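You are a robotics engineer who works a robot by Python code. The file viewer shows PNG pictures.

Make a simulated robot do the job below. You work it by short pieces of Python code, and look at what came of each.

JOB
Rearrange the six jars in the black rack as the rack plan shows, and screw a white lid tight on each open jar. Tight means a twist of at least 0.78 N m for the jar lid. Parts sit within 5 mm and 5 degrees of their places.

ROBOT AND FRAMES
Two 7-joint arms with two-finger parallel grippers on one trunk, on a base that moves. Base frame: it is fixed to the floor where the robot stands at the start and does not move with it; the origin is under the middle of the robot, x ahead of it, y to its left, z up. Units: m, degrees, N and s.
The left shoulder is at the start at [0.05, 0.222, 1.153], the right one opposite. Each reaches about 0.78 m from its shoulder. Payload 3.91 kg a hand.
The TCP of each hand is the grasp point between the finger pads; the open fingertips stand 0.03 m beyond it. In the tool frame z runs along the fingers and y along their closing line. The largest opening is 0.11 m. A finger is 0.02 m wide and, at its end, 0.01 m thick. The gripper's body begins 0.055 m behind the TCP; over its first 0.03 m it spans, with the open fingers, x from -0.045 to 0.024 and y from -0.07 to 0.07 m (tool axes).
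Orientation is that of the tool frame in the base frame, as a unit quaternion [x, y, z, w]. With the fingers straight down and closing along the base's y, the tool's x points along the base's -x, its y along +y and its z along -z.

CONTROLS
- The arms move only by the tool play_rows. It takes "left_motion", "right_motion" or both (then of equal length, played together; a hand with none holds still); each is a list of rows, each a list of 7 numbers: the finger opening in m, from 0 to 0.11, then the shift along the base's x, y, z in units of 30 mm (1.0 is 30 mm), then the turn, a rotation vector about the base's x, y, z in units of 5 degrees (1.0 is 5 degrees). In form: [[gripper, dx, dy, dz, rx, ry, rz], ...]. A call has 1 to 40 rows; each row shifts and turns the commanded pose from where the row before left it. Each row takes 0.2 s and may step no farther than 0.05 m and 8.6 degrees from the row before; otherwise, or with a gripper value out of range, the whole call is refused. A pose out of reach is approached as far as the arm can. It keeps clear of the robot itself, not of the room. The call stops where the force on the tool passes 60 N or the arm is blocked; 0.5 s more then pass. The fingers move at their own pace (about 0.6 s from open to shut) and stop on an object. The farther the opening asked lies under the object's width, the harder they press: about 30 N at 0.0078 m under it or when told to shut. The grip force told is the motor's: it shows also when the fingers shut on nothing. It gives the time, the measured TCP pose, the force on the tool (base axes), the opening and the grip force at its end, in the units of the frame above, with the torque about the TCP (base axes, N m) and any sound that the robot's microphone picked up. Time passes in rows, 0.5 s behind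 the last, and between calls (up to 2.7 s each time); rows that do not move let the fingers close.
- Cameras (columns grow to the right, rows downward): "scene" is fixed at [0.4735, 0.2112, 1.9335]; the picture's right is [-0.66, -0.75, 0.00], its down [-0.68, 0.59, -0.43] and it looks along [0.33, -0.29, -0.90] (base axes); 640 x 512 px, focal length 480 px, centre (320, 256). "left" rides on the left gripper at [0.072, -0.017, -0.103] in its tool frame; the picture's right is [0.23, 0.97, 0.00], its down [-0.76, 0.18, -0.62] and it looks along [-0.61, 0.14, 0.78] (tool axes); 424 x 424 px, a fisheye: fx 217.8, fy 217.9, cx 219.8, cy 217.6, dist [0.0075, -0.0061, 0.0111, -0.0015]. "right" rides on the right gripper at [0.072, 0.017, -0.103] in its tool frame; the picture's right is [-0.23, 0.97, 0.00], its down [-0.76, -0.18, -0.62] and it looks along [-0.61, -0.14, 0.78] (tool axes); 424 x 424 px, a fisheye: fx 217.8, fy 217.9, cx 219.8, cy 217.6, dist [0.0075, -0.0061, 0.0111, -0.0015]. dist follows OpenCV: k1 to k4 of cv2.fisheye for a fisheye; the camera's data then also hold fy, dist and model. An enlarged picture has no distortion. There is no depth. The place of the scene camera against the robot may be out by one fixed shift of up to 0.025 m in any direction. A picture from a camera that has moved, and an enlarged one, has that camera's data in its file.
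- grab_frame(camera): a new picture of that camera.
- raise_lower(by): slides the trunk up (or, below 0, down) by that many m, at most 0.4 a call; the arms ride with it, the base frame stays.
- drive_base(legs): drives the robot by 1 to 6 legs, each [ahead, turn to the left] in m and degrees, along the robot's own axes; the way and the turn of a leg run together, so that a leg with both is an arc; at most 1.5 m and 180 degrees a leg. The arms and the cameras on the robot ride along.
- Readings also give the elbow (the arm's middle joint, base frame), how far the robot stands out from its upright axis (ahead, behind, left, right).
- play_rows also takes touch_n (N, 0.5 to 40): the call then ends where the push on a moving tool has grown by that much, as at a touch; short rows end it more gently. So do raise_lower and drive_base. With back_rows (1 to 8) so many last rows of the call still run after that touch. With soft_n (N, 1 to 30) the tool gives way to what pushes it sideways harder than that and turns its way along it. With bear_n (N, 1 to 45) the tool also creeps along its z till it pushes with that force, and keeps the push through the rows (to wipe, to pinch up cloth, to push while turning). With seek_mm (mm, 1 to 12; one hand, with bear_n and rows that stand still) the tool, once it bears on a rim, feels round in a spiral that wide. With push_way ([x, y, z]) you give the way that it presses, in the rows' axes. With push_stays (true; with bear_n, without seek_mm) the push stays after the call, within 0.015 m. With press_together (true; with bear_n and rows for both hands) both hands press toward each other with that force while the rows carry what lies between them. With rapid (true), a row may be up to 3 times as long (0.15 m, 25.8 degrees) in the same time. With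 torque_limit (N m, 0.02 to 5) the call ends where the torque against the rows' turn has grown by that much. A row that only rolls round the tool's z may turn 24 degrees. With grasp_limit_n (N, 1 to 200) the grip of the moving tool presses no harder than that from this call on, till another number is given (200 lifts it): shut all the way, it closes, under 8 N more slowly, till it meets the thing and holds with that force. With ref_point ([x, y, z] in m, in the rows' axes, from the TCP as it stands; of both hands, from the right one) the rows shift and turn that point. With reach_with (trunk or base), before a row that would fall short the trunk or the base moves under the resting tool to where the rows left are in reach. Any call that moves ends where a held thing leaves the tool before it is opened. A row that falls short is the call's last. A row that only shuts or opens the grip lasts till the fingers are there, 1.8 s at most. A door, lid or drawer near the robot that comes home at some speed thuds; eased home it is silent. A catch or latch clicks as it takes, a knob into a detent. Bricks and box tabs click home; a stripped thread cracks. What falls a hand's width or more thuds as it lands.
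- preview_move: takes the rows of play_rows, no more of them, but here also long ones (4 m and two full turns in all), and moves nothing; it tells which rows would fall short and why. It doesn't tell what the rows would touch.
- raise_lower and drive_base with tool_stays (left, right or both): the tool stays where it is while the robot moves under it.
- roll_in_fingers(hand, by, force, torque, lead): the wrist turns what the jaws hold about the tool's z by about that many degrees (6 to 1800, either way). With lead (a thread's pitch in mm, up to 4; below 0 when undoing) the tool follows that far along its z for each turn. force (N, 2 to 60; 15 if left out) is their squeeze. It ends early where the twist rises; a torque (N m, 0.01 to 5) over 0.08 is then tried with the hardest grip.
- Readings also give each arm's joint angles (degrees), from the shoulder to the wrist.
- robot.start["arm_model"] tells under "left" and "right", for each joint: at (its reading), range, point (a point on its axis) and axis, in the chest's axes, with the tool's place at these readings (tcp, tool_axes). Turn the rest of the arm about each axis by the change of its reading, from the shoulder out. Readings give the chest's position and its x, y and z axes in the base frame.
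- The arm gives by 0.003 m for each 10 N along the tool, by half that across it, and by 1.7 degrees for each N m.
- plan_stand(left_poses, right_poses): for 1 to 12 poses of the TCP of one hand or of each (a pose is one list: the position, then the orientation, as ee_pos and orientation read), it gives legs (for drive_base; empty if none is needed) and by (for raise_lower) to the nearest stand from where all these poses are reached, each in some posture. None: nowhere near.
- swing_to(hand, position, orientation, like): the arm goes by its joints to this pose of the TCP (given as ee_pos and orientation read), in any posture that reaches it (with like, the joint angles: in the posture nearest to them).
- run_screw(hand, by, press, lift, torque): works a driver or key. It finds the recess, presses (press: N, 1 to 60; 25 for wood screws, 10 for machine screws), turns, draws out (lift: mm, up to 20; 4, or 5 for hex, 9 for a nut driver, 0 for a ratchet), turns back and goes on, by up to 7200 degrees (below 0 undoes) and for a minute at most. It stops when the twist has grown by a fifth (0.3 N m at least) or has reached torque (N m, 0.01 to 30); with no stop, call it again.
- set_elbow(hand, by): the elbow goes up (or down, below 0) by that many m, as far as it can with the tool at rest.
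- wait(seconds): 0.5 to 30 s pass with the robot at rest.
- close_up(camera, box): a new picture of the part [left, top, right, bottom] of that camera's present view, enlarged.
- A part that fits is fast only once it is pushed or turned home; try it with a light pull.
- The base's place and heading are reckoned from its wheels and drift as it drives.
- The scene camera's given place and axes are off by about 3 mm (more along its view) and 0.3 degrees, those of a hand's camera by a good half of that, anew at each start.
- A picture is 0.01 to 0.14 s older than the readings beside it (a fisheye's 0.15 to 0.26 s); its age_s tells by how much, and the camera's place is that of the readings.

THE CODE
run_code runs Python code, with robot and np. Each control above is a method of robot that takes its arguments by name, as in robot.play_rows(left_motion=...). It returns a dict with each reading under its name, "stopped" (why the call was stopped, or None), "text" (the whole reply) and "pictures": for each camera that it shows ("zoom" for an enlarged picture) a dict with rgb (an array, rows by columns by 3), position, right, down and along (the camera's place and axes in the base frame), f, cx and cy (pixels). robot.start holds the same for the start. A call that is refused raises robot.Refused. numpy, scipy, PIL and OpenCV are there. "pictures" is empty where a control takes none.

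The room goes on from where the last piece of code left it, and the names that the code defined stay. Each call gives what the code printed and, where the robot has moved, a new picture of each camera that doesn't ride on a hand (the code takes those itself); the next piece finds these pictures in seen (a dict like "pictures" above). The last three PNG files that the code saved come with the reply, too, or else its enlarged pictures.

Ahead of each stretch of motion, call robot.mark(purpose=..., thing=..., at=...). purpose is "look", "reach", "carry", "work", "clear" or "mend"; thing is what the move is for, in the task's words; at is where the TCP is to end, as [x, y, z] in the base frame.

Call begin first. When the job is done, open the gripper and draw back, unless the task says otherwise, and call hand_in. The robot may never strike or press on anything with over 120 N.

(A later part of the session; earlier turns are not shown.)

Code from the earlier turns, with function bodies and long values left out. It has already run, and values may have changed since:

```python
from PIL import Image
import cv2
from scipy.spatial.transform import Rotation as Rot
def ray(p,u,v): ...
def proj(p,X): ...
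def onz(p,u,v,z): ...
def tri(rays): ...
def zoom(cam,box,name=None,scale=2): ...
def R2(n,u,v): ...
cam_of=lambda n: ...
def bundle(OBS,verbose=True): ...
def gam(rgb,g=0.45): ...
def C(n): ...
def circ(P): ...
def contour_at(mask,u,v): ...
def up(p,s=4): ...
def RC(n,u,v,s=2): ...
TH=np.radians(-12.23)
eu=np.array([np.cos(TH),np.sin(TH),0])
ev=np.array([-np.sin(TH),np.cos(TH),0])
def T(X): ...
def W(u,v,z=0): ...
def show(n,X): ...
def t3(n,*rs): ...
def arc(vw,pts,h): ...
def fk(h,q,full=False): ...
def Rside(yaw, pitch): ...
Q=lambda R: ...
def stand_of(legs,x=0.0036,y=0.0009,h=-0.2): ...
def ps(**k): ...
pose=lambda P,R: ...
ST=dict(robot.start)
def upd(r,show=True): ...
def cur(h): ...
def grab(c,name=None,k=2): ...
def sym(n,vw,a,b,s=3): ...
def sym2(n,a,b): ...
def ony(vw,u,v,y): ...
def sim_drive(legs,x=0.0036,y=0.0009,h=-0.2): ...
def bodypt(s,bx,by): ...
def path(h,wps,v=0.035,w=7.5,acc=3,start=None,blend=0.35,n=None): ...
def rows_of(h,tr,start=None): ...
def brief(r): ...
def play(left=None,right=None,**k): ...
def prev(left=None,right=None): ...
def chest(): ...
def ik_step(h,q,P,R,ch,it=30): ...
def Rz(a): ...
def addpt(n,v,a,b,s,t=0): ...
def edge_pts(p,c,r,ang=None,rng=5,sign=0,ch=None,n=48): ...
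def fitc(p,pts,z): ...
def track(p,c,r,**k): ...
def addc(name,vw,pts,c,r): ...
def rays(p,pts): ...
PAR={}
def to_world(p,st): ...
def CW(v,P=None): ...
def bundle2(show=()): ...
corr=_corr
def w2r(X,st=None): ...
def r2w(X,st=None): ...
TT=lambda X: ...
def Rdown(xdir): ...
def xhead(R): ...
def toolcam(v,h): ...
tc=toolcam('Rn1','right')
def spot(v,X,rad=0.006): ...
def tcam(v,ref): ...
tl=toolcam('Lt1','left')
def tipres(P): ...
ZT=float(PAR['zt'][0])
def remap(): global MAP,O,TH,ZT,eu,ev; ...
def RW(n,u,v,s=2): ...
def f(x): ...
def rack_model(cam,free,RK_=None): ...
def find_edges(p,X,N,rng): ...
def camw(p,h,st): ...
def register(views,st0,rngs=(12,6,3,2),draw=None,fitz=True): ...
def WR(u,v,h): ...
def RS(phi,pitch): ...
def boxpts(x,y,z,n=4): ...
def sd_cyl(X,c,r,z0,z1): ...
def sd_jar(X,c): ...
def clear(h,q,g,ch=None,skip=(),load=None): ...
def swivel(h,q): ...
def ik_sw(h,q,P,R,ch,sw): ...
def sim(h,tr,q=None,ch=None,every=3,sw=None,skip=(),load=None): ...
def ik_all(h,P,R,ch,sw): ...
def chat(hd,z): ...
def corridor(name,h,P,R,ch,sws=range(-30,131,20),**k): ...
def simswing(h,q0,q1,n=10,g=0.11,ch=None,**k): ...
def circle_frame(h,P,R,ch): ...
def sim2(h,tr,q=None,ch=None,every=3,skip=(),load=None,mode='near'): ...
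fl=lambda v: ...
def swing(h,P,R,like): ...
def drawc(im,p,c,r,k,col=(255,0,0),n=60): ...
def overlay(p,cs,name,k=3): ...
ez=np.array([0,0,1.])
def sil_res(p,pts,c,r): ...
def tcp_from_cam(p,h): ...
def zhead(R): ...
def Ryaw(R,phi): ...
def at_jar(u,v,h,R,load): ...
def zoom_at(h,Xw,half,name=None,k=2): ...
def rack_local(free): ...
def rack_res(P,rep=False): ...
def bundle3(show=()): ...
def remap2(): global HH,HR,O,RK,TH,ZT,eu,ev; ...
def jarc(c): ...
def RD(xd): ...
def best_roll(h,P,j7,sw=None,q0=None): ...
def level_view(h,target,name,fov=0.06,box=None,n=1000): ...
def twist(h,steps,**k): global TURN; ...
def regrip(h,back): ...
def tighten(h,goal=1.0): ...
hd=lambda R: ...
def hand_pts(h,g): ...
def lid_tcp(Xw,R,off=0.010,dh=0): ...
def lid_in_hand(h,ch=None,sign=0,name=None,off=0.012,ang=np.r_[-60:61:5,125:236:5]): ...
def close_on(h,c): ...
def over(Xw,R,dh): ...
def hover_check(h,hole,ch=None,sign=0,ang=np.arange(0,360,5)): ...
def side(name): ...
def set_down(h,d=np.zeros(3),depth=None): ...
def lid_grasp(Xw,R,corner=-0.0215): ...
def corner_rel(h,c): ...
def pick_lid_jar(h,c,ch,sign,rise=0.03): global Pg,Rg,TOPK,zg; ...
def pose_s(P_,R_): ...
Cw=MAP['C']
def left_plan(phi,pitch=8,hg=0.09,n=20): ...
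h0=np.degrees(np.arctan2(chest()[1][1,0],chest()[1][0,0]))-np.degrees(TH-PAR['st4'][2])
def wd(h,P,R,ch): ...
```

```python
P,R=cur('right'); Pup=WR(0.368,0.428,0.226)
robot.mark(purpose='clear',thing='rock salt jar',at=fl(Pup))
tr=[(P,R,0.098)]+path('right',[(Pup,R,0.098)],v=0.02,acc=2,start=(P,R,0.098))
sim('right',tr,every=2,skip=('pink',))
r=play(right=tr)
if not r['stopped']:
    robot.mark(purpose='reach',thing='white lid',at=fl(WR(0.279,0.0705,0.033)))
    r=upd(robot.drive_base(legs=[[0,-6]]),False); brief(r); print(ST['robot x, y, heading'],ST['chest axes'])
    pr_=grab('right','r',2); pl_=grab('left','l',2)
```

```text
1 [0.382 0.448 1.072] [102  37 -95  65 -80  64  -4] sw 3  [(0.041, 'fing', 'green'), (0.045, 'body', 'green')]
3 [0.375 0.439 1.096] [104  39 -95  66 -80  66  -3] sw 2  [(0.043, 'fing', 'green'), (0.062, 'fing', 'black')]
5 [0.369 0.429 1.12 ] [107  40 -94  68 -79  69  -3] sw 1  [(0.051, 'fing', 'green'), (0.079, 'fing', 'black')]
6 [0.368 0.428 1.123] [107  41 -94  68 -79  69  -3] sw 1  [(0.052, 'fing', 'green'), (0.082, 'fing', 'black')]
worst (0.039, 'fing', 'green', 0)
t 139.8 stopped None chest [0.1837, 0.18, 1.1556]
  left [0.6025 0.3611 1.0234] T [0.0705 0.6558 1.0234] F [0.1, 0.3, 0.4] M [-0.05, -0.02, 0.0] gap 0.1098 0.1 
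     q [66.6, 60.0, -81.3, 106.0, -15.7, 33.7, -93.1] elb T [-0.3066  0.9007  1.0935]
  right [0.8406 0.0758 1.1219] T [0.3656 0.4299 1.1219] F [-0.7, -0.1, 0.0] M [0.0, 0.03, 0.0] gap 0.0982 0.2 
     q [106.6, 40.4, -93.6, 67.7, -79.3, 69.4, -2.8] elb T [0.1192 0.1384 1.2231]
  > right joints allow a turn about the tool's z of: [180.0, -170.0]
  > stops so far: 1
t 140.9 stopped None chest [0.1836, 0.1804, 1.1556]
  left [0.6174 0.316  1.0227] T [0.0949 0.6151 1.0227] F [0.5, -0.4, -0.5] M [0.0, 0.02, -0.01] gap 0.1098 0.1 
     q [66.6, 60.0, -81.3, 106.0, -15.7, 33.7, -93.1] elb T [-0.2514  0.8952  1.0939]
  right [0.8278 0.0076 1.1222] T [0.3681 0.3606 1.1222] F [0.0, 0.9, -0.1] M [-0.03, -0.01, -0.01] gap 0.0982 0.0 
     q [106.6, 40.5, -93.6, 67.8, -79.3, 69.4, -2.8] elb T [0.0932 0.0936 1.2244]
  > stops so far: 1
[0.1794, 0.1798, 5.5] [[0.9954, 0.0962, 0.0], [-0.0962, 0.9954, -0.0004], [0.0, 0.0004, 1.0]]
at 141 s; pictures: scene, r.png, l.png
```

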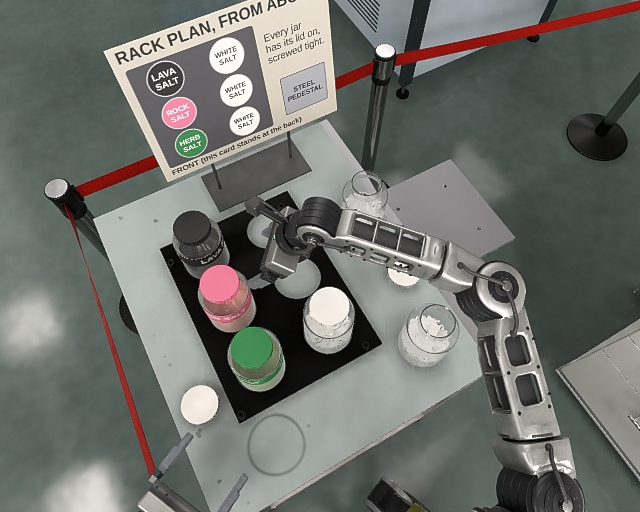

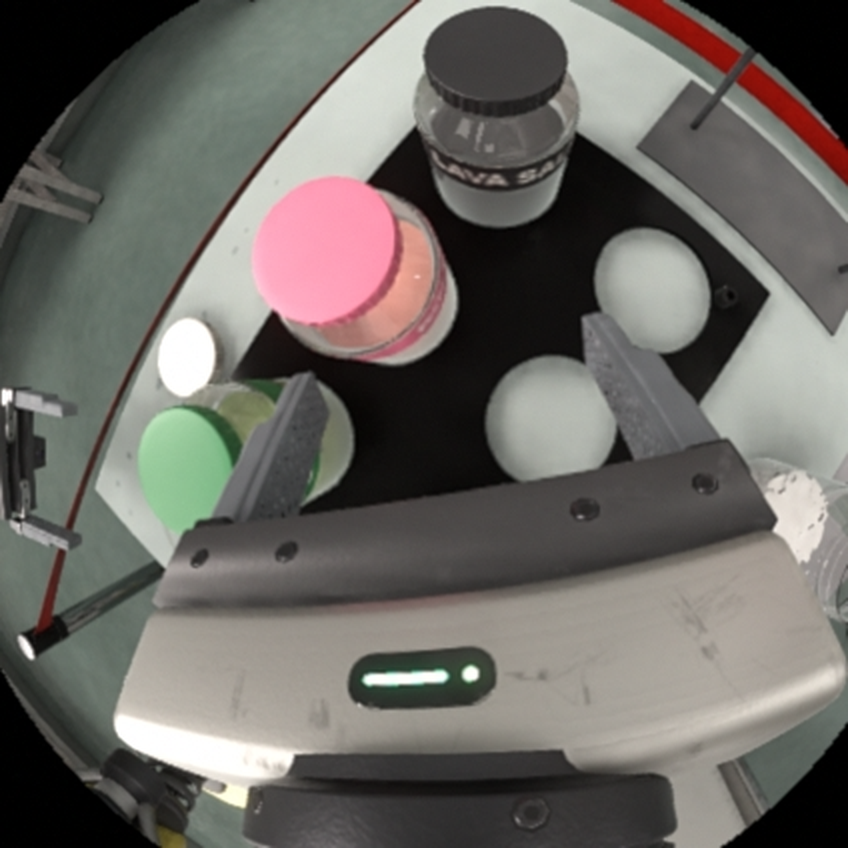

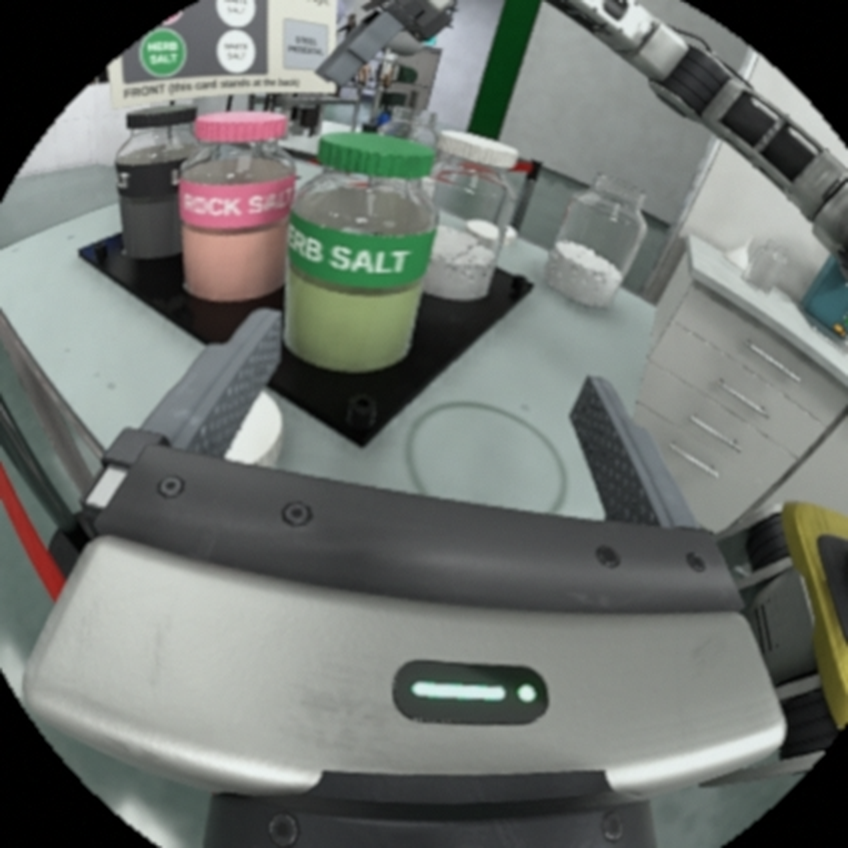

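```python
zr=[zoom('right',b) for b in([280,90,400,210],[230,150,340,260],[100,40,230,200])]
stR=register([(pr_,'right')]+[(z,'right') for z in zr],PAR['st4'],rngs=(8,5,3,2),draw='regR')
zl=[zoom('left',b) for b in([130,120,280,240],[20,100,150,200])]
stL=register([(pl_,'left')]+[(z,'left') for z in zl],PAR['st5'],rngs=(8,5,3,2),draw='regL')
print(PAR['st4'],PAR['st5'])
p=corr(zoom_at('scene',MAP['C']+.08*ez,45),PAR['scene']); overlay(p,jarc(MAP['C']),'C',2)
for hole,chn in(('LM',None),):
    p=corr(zoom_at('scene',MAP[hole]+.11*ez,48),PAR['scene']); pts,cs,r_,sd=track(p,MAP[hole]+0.1635*ez,.0379,ang=np.arange(0,360,5),rng=12); print(hole,cs-MAP[hole],r_,sd,len(pts))
```

```text
reg [0.0012 0.0031 0.0034 0.0011] +- [0.0002 0.0002 0.0008 0.0002] n 176 inl 159 med 0.15
reg [-0.0006  0.0046  0.0035 -0.0006] +- [0.0002 0.0004 0.0007 0.0004] n 154 inl 113 med 0.25
[0.0004 0.0059 0.0095] [0.0006 0.0083 0.008 ]
LM [-0.     -0.0003  0.1635] 0.03771930093505126 0.0002186675295539399 71
at 141 s; pictures: regR.png, regL.png, C.png
```

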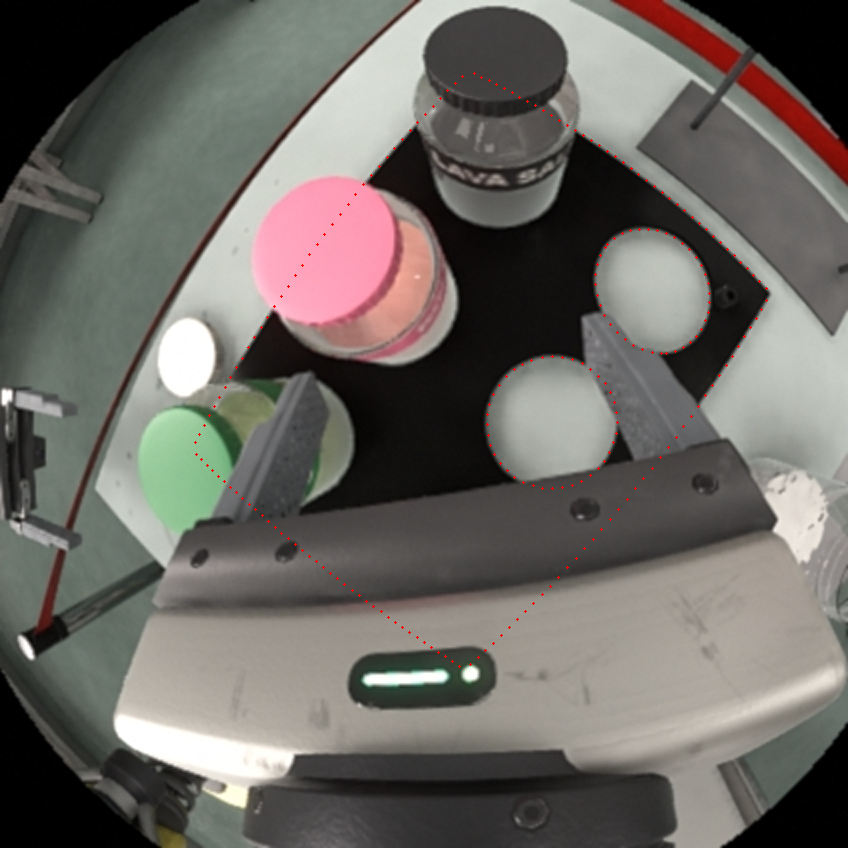

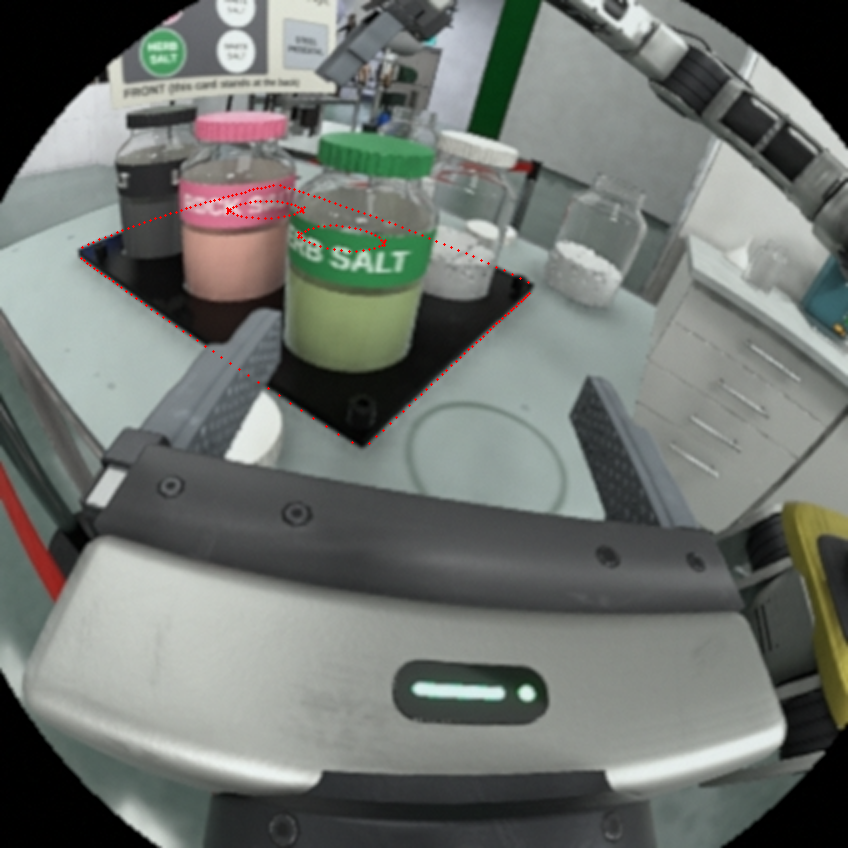

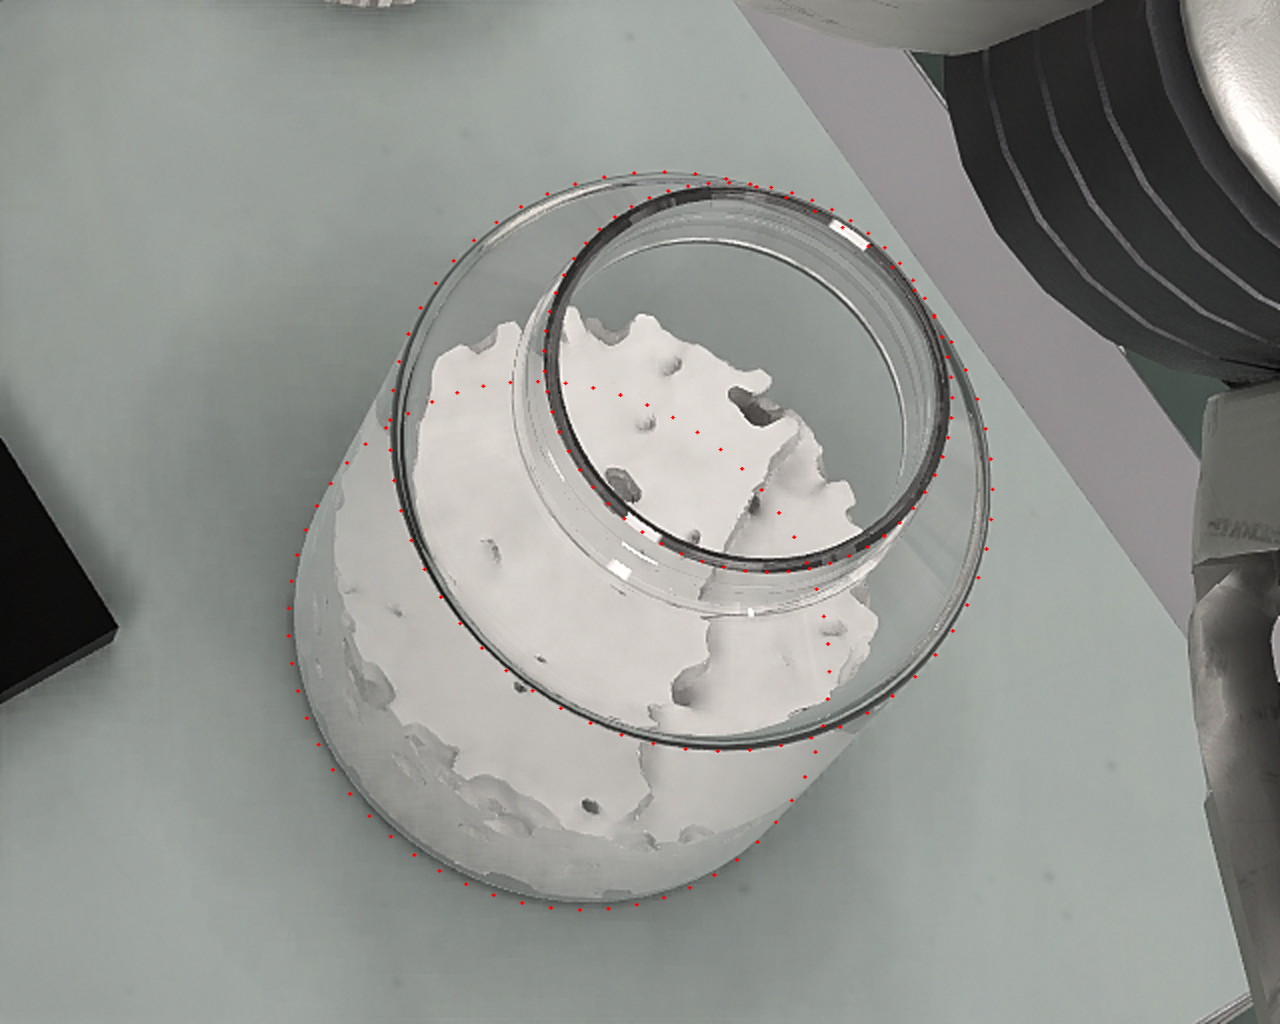

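```python
PAR['st4']=stR[:3].copy(); PAR['st5']=stL[:3].copy()
Lr=w2r(MAP['lidR']); Lr[2]=ZT; XD=135
P,R=cur('right')
Rm=Rot.from_rotvec(0.75*Rot.from_matrix(RD(XD)@R.T).as_rotvec()).as_matrix()@R
trR=path('right',[(Lr+0.215*ez+0.02*ev,Rm,0.096),(Lr+0.075*ez,RD(XD),0.092)],n=19)
trL,trL2,Pp,Pf,Rl=left_plan(-66,n=19)
qR=sim('right',trR,every=3); qL=sim('left',trL+trL2,every=4,skip=('C',)); prev(left=trL+trL2,right=trR)
Ch=w2r(MAP['C'])+0.205*ez
b=best_roll('right',Ch,-163,q0=qR); print(b)
t2=path('right',[(Lr+0.033*ez,None,0.092)],start=trR[-1]); 
t3=path('right',[(Lr+0.215*ez-0.02*eu,RD((XD+b[0]%360)/2),0),(Ch,RD(b[0]),0)],start=t2[-1])
q=sim('right',t2+t3,q=qR,every=3)
```

```text
2 [0.357 0.321 1.121] [107  45 -93  70 -77  74 -15] sw -1  [(0.062, 'fing', 'A'), (0.077, 'box', 'A')]
5 [0.333 0.249 1.118] [108  54 -92  72 -74  84 -38] sw -4  [(0.02, 'fing', 'A'), (0.094, 'body', 'A')]
8 [0.308 0.177 1.115] [110  60 -92  72 -74  94 -61] sw -7  [(0.066, 'fing', 'A'), (0.088, 'fing', 'B')]
11 [0.285 0.107 1.109] [111  67 -93  73 -78 102 -84] sw -9  [(0.075, 'fing', 'C'), (0.075, 'fing', 'B')]
14 [0.279 0.081 1.043] [106  71 -97  77 -83  97 -99] sw -3  [(0.065, 'fing', 'B'), (0.068, 'body', 'B')]
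17 [0.279 0.071 0.977] [  99   72 -100   80  -87   89 -109] sw 3  [(0.052, 'cam', 'C'), (0.052, 'body', 'B')]
18 [0.279 0.07  0.972] [  99   71 -101   80  -87   88 -109] sw 4  [(0.05, 'cam', 'C'), (0.051, 'body', 'B')]
worst (0.02, 'fing', 'A', 5)
3 [0.073 0.541 1.017] [ 67  56 -86 117 -20  20 -91] sw -3  [(0.058, 'box', 'table'), (0.07, 'wrist', 'table')]
7 [0.037 0.426 1.007] [ 73  41 -98 125 -24  -3 -88] sw -2  [(0.048, 'box', 'table'), (0.061, 'wrist', 'table')]
11 [0.055 0.307 0.995] [  74   16 -102  114  -21  -17  -87] sw -4  [(0.037, 'box', 'table'), (0.049, 'wrist', 'table')]
15 [0.082 0.214 0.988] [  73   -3 -102   96  -19  -19  -87] sw -6  [(0.029, 'box', 'table'), (0.042, 'wrist', 'table')]
19 [0.099 0.177 0.987] [  72  -11 -102   86  -19  -16  -86] sw -6  [(0.028, 'box', 'table'), (0.041, 'wrist', 'table')]
22 [0.117 0.136 0.987] [  71  -20 -101   74  -19  -12  -86] sw -8  [(0.028, 'box', 'table'), (0.041, 'wrist', 'table')]
worst (0.028, 'box', 'table', 17)
23 rows: every row is in reach
None
Traceback (most recent call last):
  File "code98", line 11, in <module>
    t3=path('right',[(Lr+0.215*ez-0.02*eu,RD((XD+b[0]%360)/2),0),(Ch,RD(b[0]),0)],start=t2[-1])
                                                 ~^^^
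TypeError: 'NoneType' object is not subscriptable
at 141 s; pictures: scene
```

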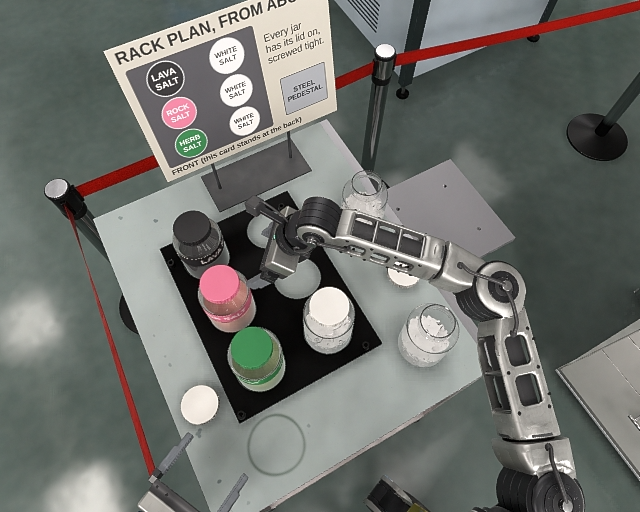

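```python
t2=path('right',[(Lr+0.033*ez,None,0.092)],start=trR[-1]); 
t3=path('right',[(Lr+0.215*ez-0.02*eu,RD(170),0),(Ch,RD(205),0)],start=t2[-1])
q=sim('right',t2+t3,q=qR,every=2)
for sw in range(-30,61,10):
    print(sw,[np.round(x).astype(int) for x in ik_all('right',Ch,RD(205),chest(),sw)])
prev(right=trR+t2[1::2]+t3)
```

```text
1 [0.279 0.07  0.958] [  97   71 -101   80  -87   86 -109] sw 5  [(0.049, 'body', 'B'), (0.05, 'cam', 'C')]
3 [0.279 0.07  0.933] [  95   71 -102   79  -87   82 -109] sw 7  [(0.039, 'cam', 'C'), (0.049, 'body', 'B')]
5 [0.278 0.07  0.936] [  95   71 -102   80  -87   83 -110] sw 7  [(0.037, 'cam', 'C'), (0.051, 'body', 'B')]
7 [0.273 0.07  0.982] [ 100   73 -100   81  -87   90 -119] sw 2  [(0.036, 'cam', 'C'), (0.068, 'body', 'B')]
9 [0.266 0.07  1.05 ] [ 107   72  -97   81  -86  101 -131] sw -4  [(0.086, 'cam', 'C'), (0.094, 'box', 'B')]
11 [0.245 0.077 1.101] [ 113   73  -94   84  -85  109 -142] sw -9  [(0.086, 'fing', 'C'), (0.118, 'body', 'C')]
13 [0.193 0.098 1.107] [ 115   78  -92   99  -81  111 -146] sw -12  [(0.027, 'fing', 'C'), (0.101, 'body', 'C')]
15 [0.139 0.121 1.103] [ 116   83  -90  113  -76  112 -149] sw -13  [(0.011, 'fing', 'C'), (0.089, 'box', 'C')]
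17 [0.119 0.129 1.102] [ 117   85  -90  118  -74  112 -150] sw -13  [(0.012, 'fing', 'C'), (0.088, 'box', 'C')]
worst (0.011, 'fing', 'C', 15)
-30 []
-20 []
-10 [array([ 143,   84, -117,  118,  107, -110,   29]), array([ 143,   84, -117,  118,  -73,  110, -151]), array([ -37,   96,   63,  118,  107, -110,   29]), array([ -37,   96,   63,  118,  -73,  110, -151])]
0 [array([  -1,  103,   22,  118,  111, -102,   26]), array([  -1,  103,   22,  118,  -69,  102, -154])]
10 [array([  7, 111,   9, 118, 116, -94,  22]), array([   7,  111,    9,  118,  -64,   94, -158])]
20 [array([  9, 119,   2, 118, 121, -86,  18]), array([   9,  119,    2,  118,  -59,   86, -162])]
30 [array([  8, 128,  -3, 118, 126, -79,  13]), array([   8,  128,   -3,  118,  -54,   79, -167])]
40 [array([  7, 136,  -8, 118, 133, -72,   8])]
50 [array([  5, 144, -12, 118, 140, -66,   1])]
60 []
34 rows: every row is in reach
at 141 s; pictures: scene
```

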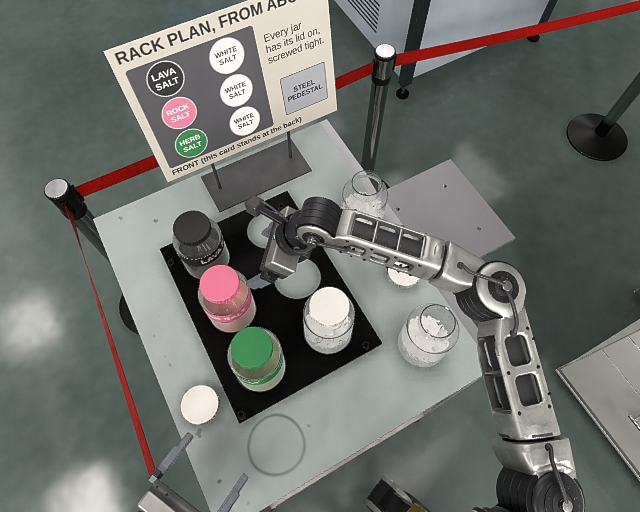

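```python
trR=path('right',[(Lr+0.228*ez+0.025*ev,Rm,0.096),(Lr+0.075*ez,RD(XD),0.092)],n=19)
sim('right',trR,every=0)
robot.mark(purpose='reach',thing='white lid',at=fl(Lr+0.033*ez))
r=play(left=trL,right=trR)
pr_=grab('right','r',2); pl_=grab('left','l',2)
Cl=w2r(MAP['C'],5); pv=level_view('left',Cl+0.10*ez,'lv',fov=0.075,box=[130,0,400,200])
```

```text
worst (0.025, 'fing', 'A', 5)
t 145.0 stopped None chest [0.1836, 0.18, 1.1549]
  left [ 0.5231 -0.0973  0.9872] T [0.0946 0.1895 0.9872] F [0.6, -0.2, 0.0] M [0.01, 0.0, -0.02] gap 0.1098 0.2 
     q [72.2, -8.0, -101.4, 89.6, -19.1, -16.7, -86.1] elb T [-0.0383  0.6415  1.0646]
  right [ 0.6762 -0.2544  0.9708] T [0.2778 0.0689 0.9708] F [0.7, -0.2, 0.4] M [0.01, 0.01, -0.04] gap 0.092 0.1 
     q [97.2, 71.6, -98.5, 79.5, -87.4, 88.7, -109.3] elb T [ 0.0094 -0.0382  1.166 ]
  > left joints allow a turn about the tool's z of: [150.0, -190.0]
  > right joints allow a turn about the tool's z of: [280.0, -60.0]
  > stops so far: 1
right in view = [-0.9963 -0.0861  0.    ] mm/px 0.15
at 145 s; pictures: scene, r.png, l.png, lv.png
```

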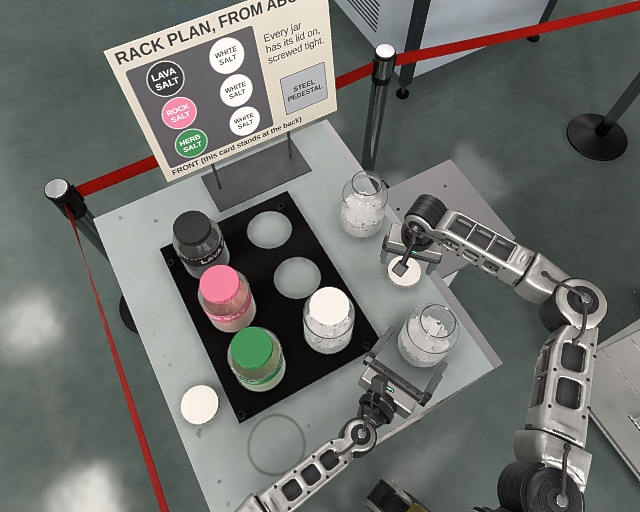

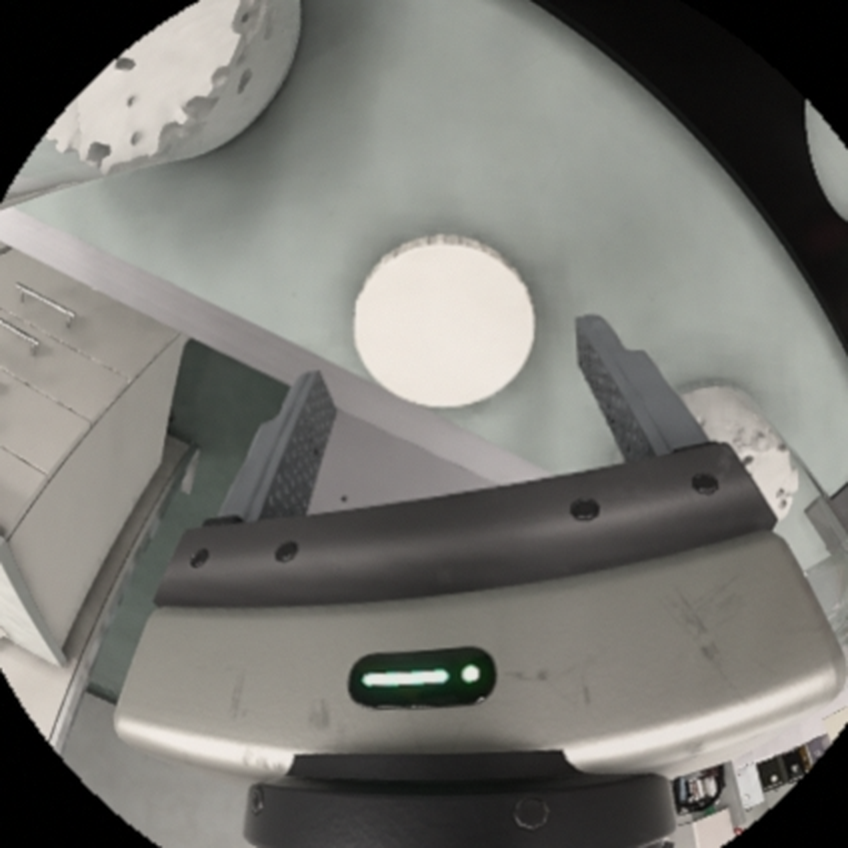

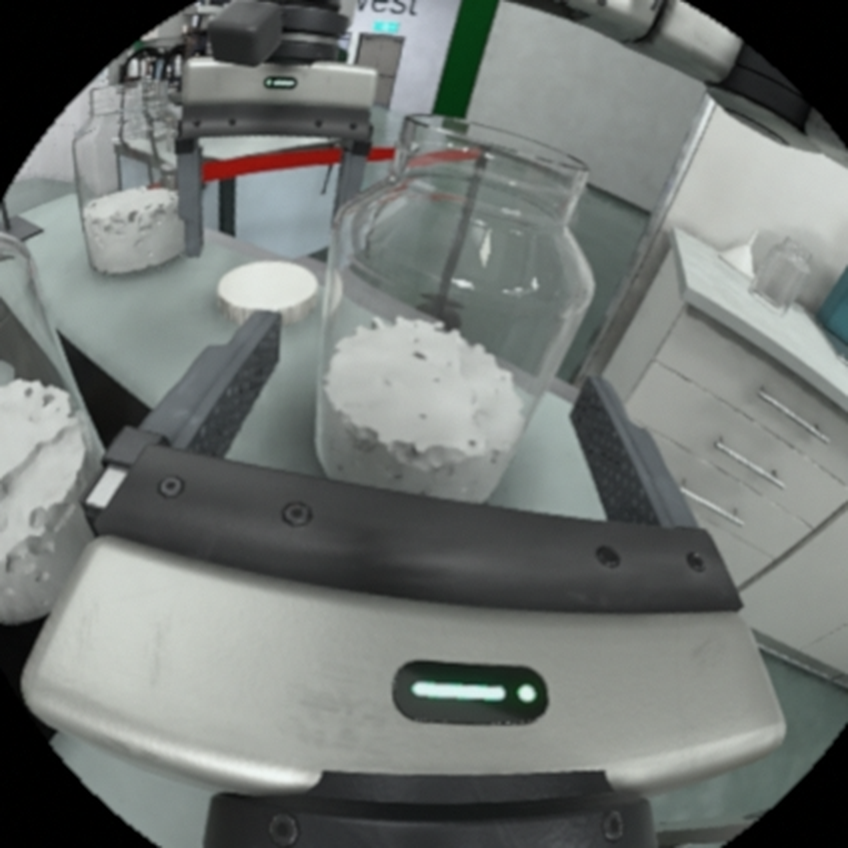

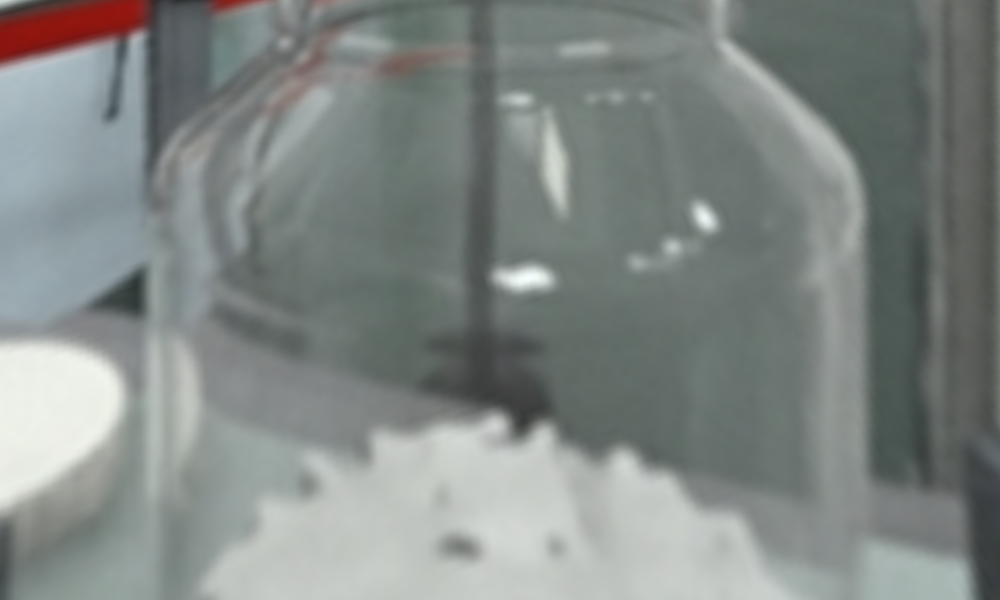

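```python
Cm=Cl+0.0008*np.array([-0.9963,-0.0861,0]); PL,RL=cur('left'); print('jar in left tool',RL.T@(Cm+0.09*ez-PL), 'cam',RL.T@(pv['position']-PL), corr(tl,PAR['left'])['position'])
PR,RR=cur('right'); p=corr(zoom('right',[165,105,280,215]),PAR['right'])
pts,cl_,r_,sd=track(p,Lr+0.0158*ez,0.0378,sign=1,ang=xhead(RR)+np.arange(70,291,5),rng=12); print(cl_-Lr,r_,sd,len(pts),'tool',RR.T@(cl_-PR),'tilt',np.degrees(RR[:2,2]))
overlay(p,[(cl_,r_)],'lid',1)
ps=corr(zoom_at('scene',MAP['C']+.08*ez+0.03*ev,55),PAR['scene']); 
ov=jarc(MAP['C']); overlay(ps,ov+[(MAP['C']+0.09*ez,0.0518)],'C',2)
for s in(1,-1):
    X=r2w(PL+RL@np.array([0.01,s*0.055,0.03]),5); print(s,proj(ps,X)*2)
```

```text
jar in left tool [0.0088 0.0019 0.0658] cam [ 0.0745 -0.0175 -0.104 ] [ 0.0735 -0.0152 -0.1035]
[-0.0035 -0.0004  0.0158] 0.03735544063760974 0.000134768036146356 45 tool [ 0.0018 -0.0013  0.058 ] tilt [0.0551 0.1004]
1 [[908.9011 711.1279]]
-1 [[466.7022 406.3473]]
at 145 s; pictures: lid.png, C.png
```

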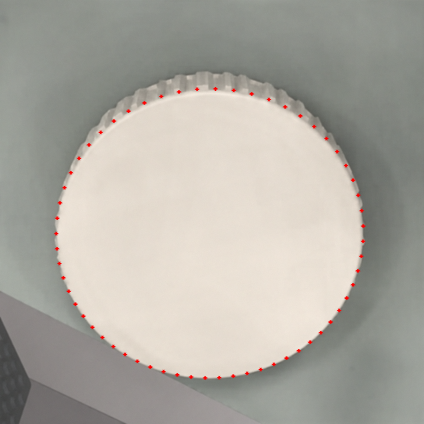

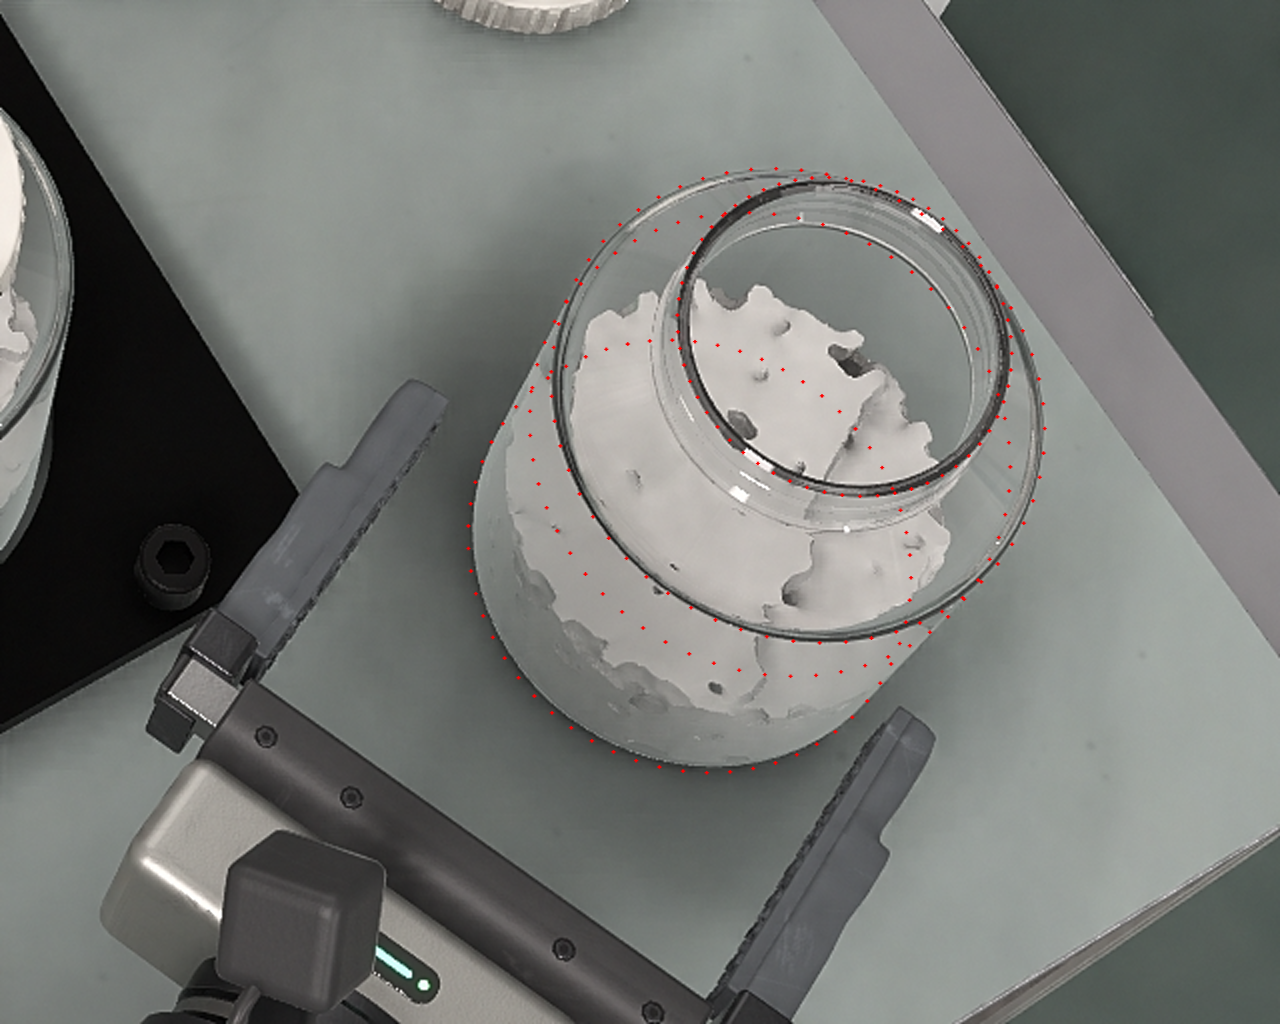

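```python
def camfix(p,h):
    P,R=cur(h); ref=corr(tl if h=='left' else tc,PAR[h]); p=dict(p); p['position']=P+R@ref['position']
    for k in('right','down','along'): p[k]=R@ref[k]
    return p
def via(X,p,q):
    Mp=np.c_[p['right'],p['down'],p['along']]; Mq=np.c_[q['right'],q['down'],q['along']]; return q['position']+Mq@Mp.T@(X-p['position'])
Cf=via(Cm+0.09*ez,pv,camfix(pv,'left')); print('jar in left tool',RL.T@(Cf-PL))
pf=camfix(p,'right'); pts,cl_,r_,sd=track(pf,Lr+0.0158*ez,0.0378,sign=1,ang=xhead(RR)+np.arange(70,291,5),rng=14); print(cl_-Lr,r_,sd,len(pts),'tool',RR.T@(cl_-PR))
c2=pf['position']+(cl_-pf['position'])*0.0377/r_; print('by size',RR.T@(c2-PR))
print('TCP from pictures',via(PR,pf,p)-PR, via(PL,camfix(pv,'left'),pv)-PL)
```

```text
jar in left tool [0.0076 0.0039 0.0663]
[-0.0028 -0.0011  0.0158] 0.03738319960296822 0.00013036989058163028 45 tool [ 0.0008 -0.0011  0.058 ]
by size [ 0.0002 -0.0012  0.0594]
TCP from pictures [-0.0005  0.0007 -0.0002] [0.002  0.0007 0.0011]
at 145 s; pictures: none, as the robot has not moved
```

```python
dl=RR@np.array([0.0006,-0.0011,0]); dy=0.004*RL[:,1]; d=hd(RL)
tR=path('right',[(PR+dl-0.015*ez,RR,0.092),(PR+dl-0.0402*ez,RR,0.092)],acc=2,n=7)
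tL=path('left',[(PL+dy+0.012*d,RL,0.11),(PL+dy+0.058*d,RL,0.11)],acc=2,n=7)
if prev(left=tL,right=tR):
    r=play(left=tL+[tL[-1],(tL[-1][0],RL,0.0)],right=tR+[tR[-1],(tR[-1][0],RR,0.0)])
    c=lid_in_hand('right',sign=1,name='lid',off=0.026,ang=np.r_[125:236:5,-50:51:5])
    pl_=grab('left','l',2)
```

```text
7 rows: every row is in reach
t 147.8 stopped None chest [0.1831, 0.1814, 1.1564]
  left [ 0.5311 -0.1547  0.9872] T [0.1147 0.1351 0.9872] F [-1.0, 0.7, 0.0] M [-0.01, 0.12, 0.01] gap 0.1024 30.2 
     q [70.5, -19.5, -100.7, 74.0, -19.4, -12.7, -85.2] elb T [-0.0369  0.582   1.0638]
  right [ 0.6758 -0.2541  0.9311] T [0.2773 0.0691 0.9311] F [-0.2, 0.9, -0.4] M [0.01, 0.02, 0.02] gap 0.0744 29.9 
     q [93.3, 71.4, -101.3, 79.4, -87.3, 82.0, -109.3] elb T [ 0.0103 -0.0367  1.1611]
  > left_mean force: [0.24, -0.1, 0.0]
  > right_mean force: [-0.04, 0.07, -0.11]
  > left joints allow a turn about the tool's z of: [130.0, -140.0]
  > right joints allow a turn about the tool's z of: [280.0, -60.0]
  > stops so far: 1
lid: off from plan [-0.0009  0.0024  0.0041] tool [0.0025 0.0006 0.0142] r 0.039 sd 0.00025 29
at 148 s; pictures: scene, lid.png, l.png
```

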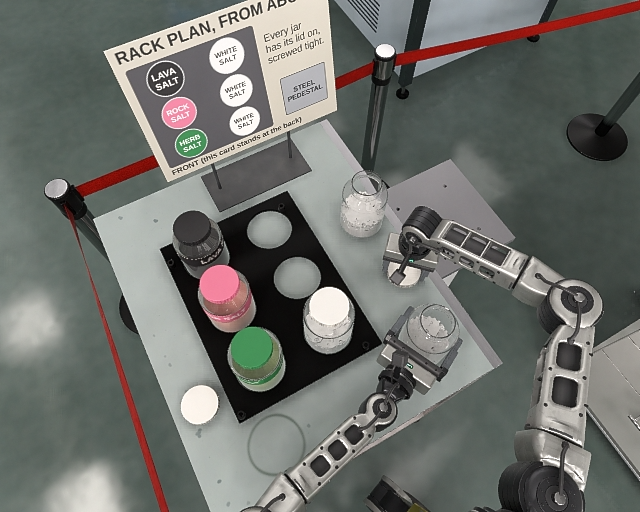

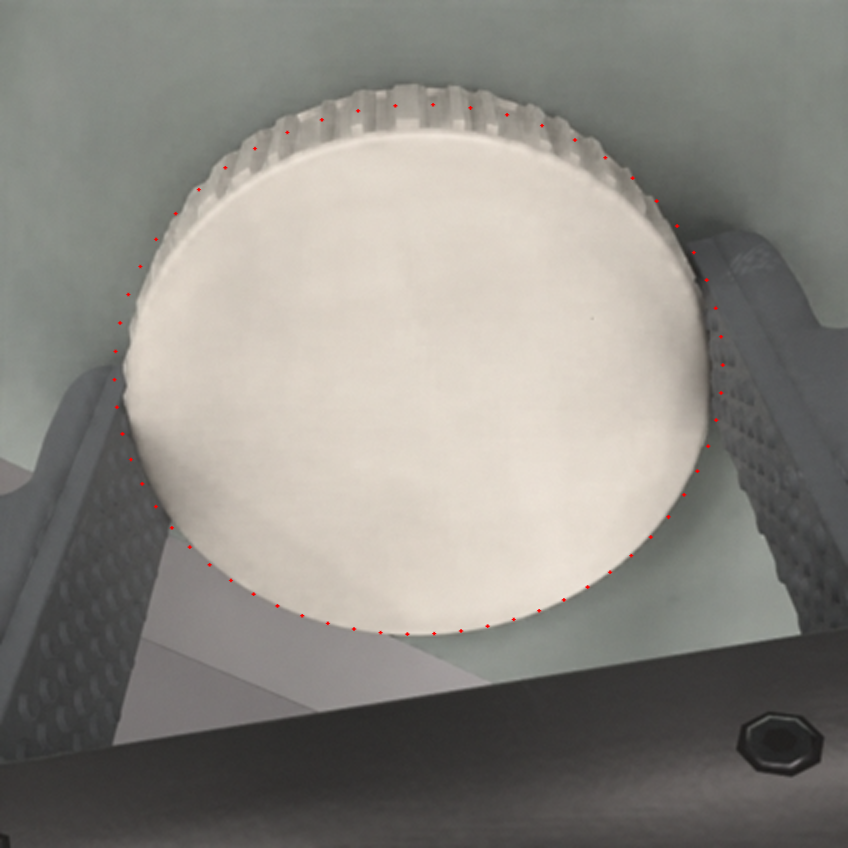

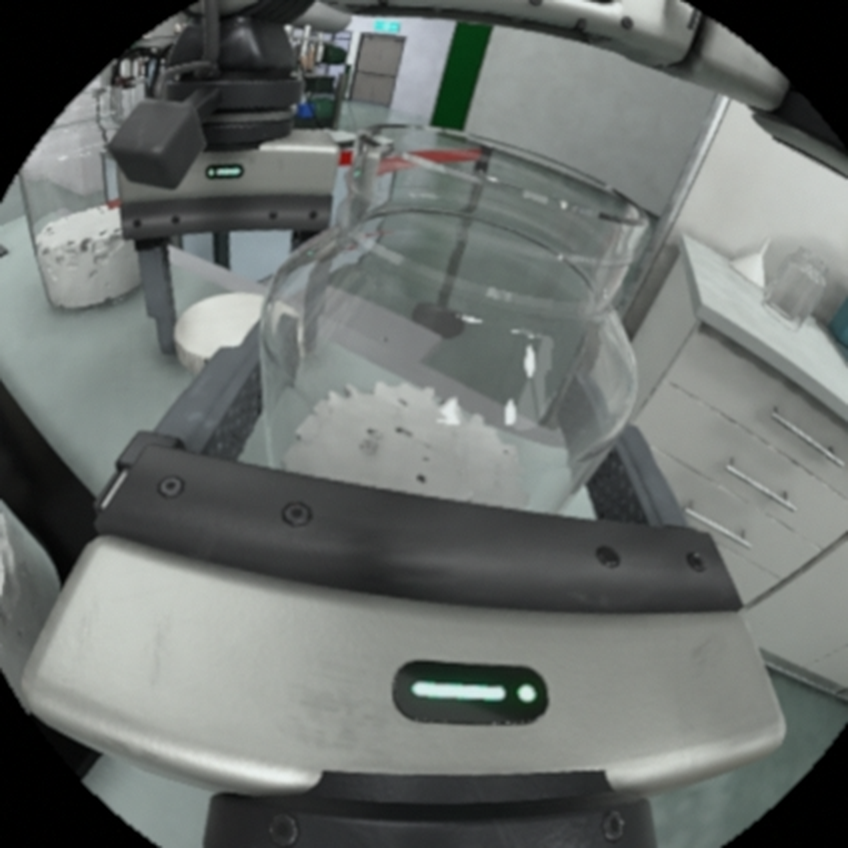

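```python
c=lid_in_hand('right',sign=1,off=0.026,ang=np.r_[75:286:5]); PR,RR=cur('right'); LK=RR.T@(c-PR)
ps=corr(zoom_at('scene',MAP['C']+.13*ez,43),PAR['scene']); pts,cn,r_,sd=track(ps,MAP['C']+.162*ez,.0336,sign=-1,ang=np.arange(0,360,5),rng=6); print('neck',cn-MAP['C'],r_,sd,len(pts))
Cw=np.r_[cn[:2],ZT]; Ch=w2r(Cw)+0.205*ez+np.array([-0.002,-0.0003,0])
tR=path('right',[(PR+0.03*ez,RD(138),0),(PR+0.188*ez-0.02*eu,RD(175),0),(Ch+0.004*ez+0.03*eu,RD(210),0),(Ch,RD(219),0)],v=[0.025,0.04,0.035,0.02],w=8)
sim('right',tR,every=2)
if prev(right=tR) and np.abs(LK[:2]).max()<0.002:
    robot.mark(purpose='carry',thing='white lid',at=fl(Ch-0.021*ez))
    r=play(right=tR); pr_=grab('right','r',2); pl_=grab('left','l',2)
```

```text
lid: off from plan [ 0.001  -0.0018 -0.0005] tool [-0.002  -0.0001  0.0188] r 0.0375 sd 0.00013 43
neck [-0.0004  0.0007  0.162 ] 0.03337084839323219 0.00010973168259119778 70
1 [0.277 0.069 0.948] [  95   72 -101   80  -87   85 -112] sw 5  [(0.042, 'cam', 'C'), (0.053, 'body', 'B')]
3 [0.272 0.069 1.004] [ 101   73  -98   81  -87   93 -122] sw 0  [(0.047, 'cam', 'C'), (0.078, 'box', 'B')]
5 [0.264 0.069 1.07 ] [ 108   72  -95   80  -86  104 -137] sw -7  [(0.1, 'fing', 'C'), (0.105, 'cam', 'C')]
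7 [0.241 0.078 1.112] [ 113   72  -92   84  -85  111 -149] sw -11  [(0.077, 'fing', 'C'), (0.121, 'body', 'C')]
9 [0.195 0.103 1.112] [ 114   77  -91   98  -81  112 -154] sw -12  [(0.027, 'fing', 'C'), (0.105, 'body', 'C')]
11 [0.147 0.125 1.106] [ 115   82  -89  111  -77  112 -159] sw -12  [(0.014, 'fing', 'C'), (0.092, 'box', 'C')]
13 [0.119 0.129 1.102] [ 116   85  -88  118  -74  112 -164] sw -13  [(0.012, 'fing', 'C'), (0.088, 'box', 'C')]
14 [0.116 0.129 1.102] [ 116   85  -88  119  -74  113 -164] sw -13  [(0.011, 'fing', 'C'), (0.088, 'box', 'C')]
worst (0.011, 'fing', 'C', 14)
15 rows: every row is in reach
at 148 s; pictures: scene, 351_zoom.png, 353_zoom.png
```

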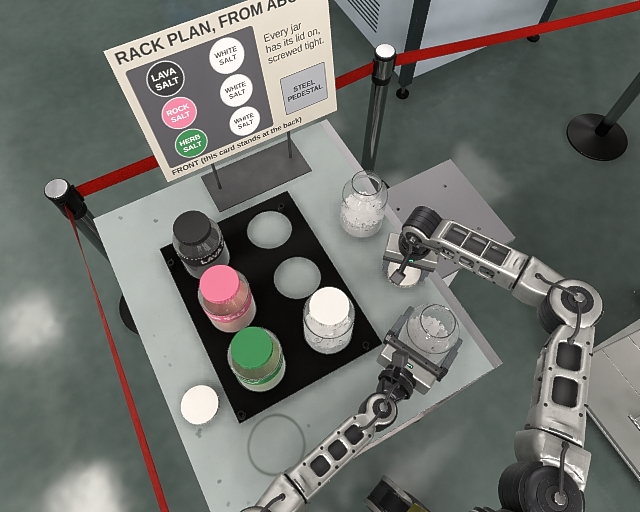

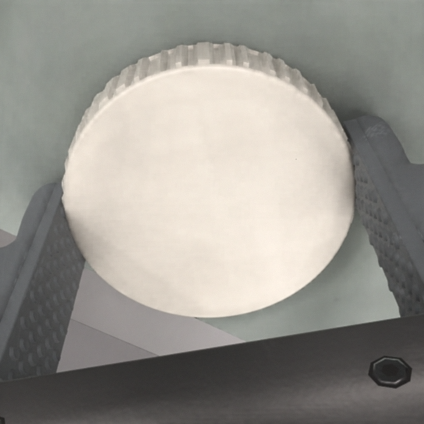

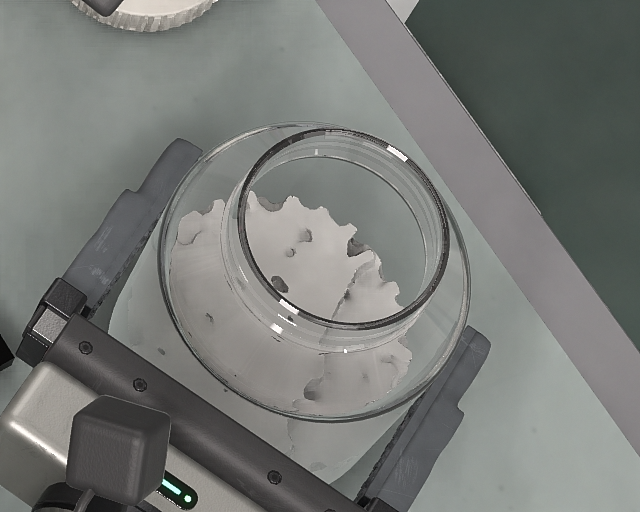

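```python
ps=corr(zoom_at('scene',MAP['lidR']+.02*ez,36),PAR['scene']); overlay(ps,[(MAP['lidR'],.0377)],'ls',2)
pz=camfix(zoom('right',[150,125,300,270]),'right')
im=cv2.resize(pz['rgb'],None,fx=2.5,fy=2.5,interpolation=cv2.INTER_CUBIC)
for s in(1,-1):
    for x in(-.01,0,.01):
        for z in np.arange(-0.01,0.0301,0.004):
            a=proj(pz,PR+RR@np.array([x,s*0.0372,z]))[0]*2.5; cv2.circle(im,(int(a[0]),int(a[1])),2,(255,0,0),-1)
for a in np.radians(np.arange(0,360,10)):
    b=proj(pz,PR+RR@np.array([0.0375*np.cos(a),0.0375*np.sin(a),0.0183]))[0]*2.5; cv2.circle(im,(int(b[0]),int(b[1])),2,(0,0,255),-1)
Image.fromarray(im).save('lz.png')
```

```text
at 148 s; pictures: ls.png, lz.png
```

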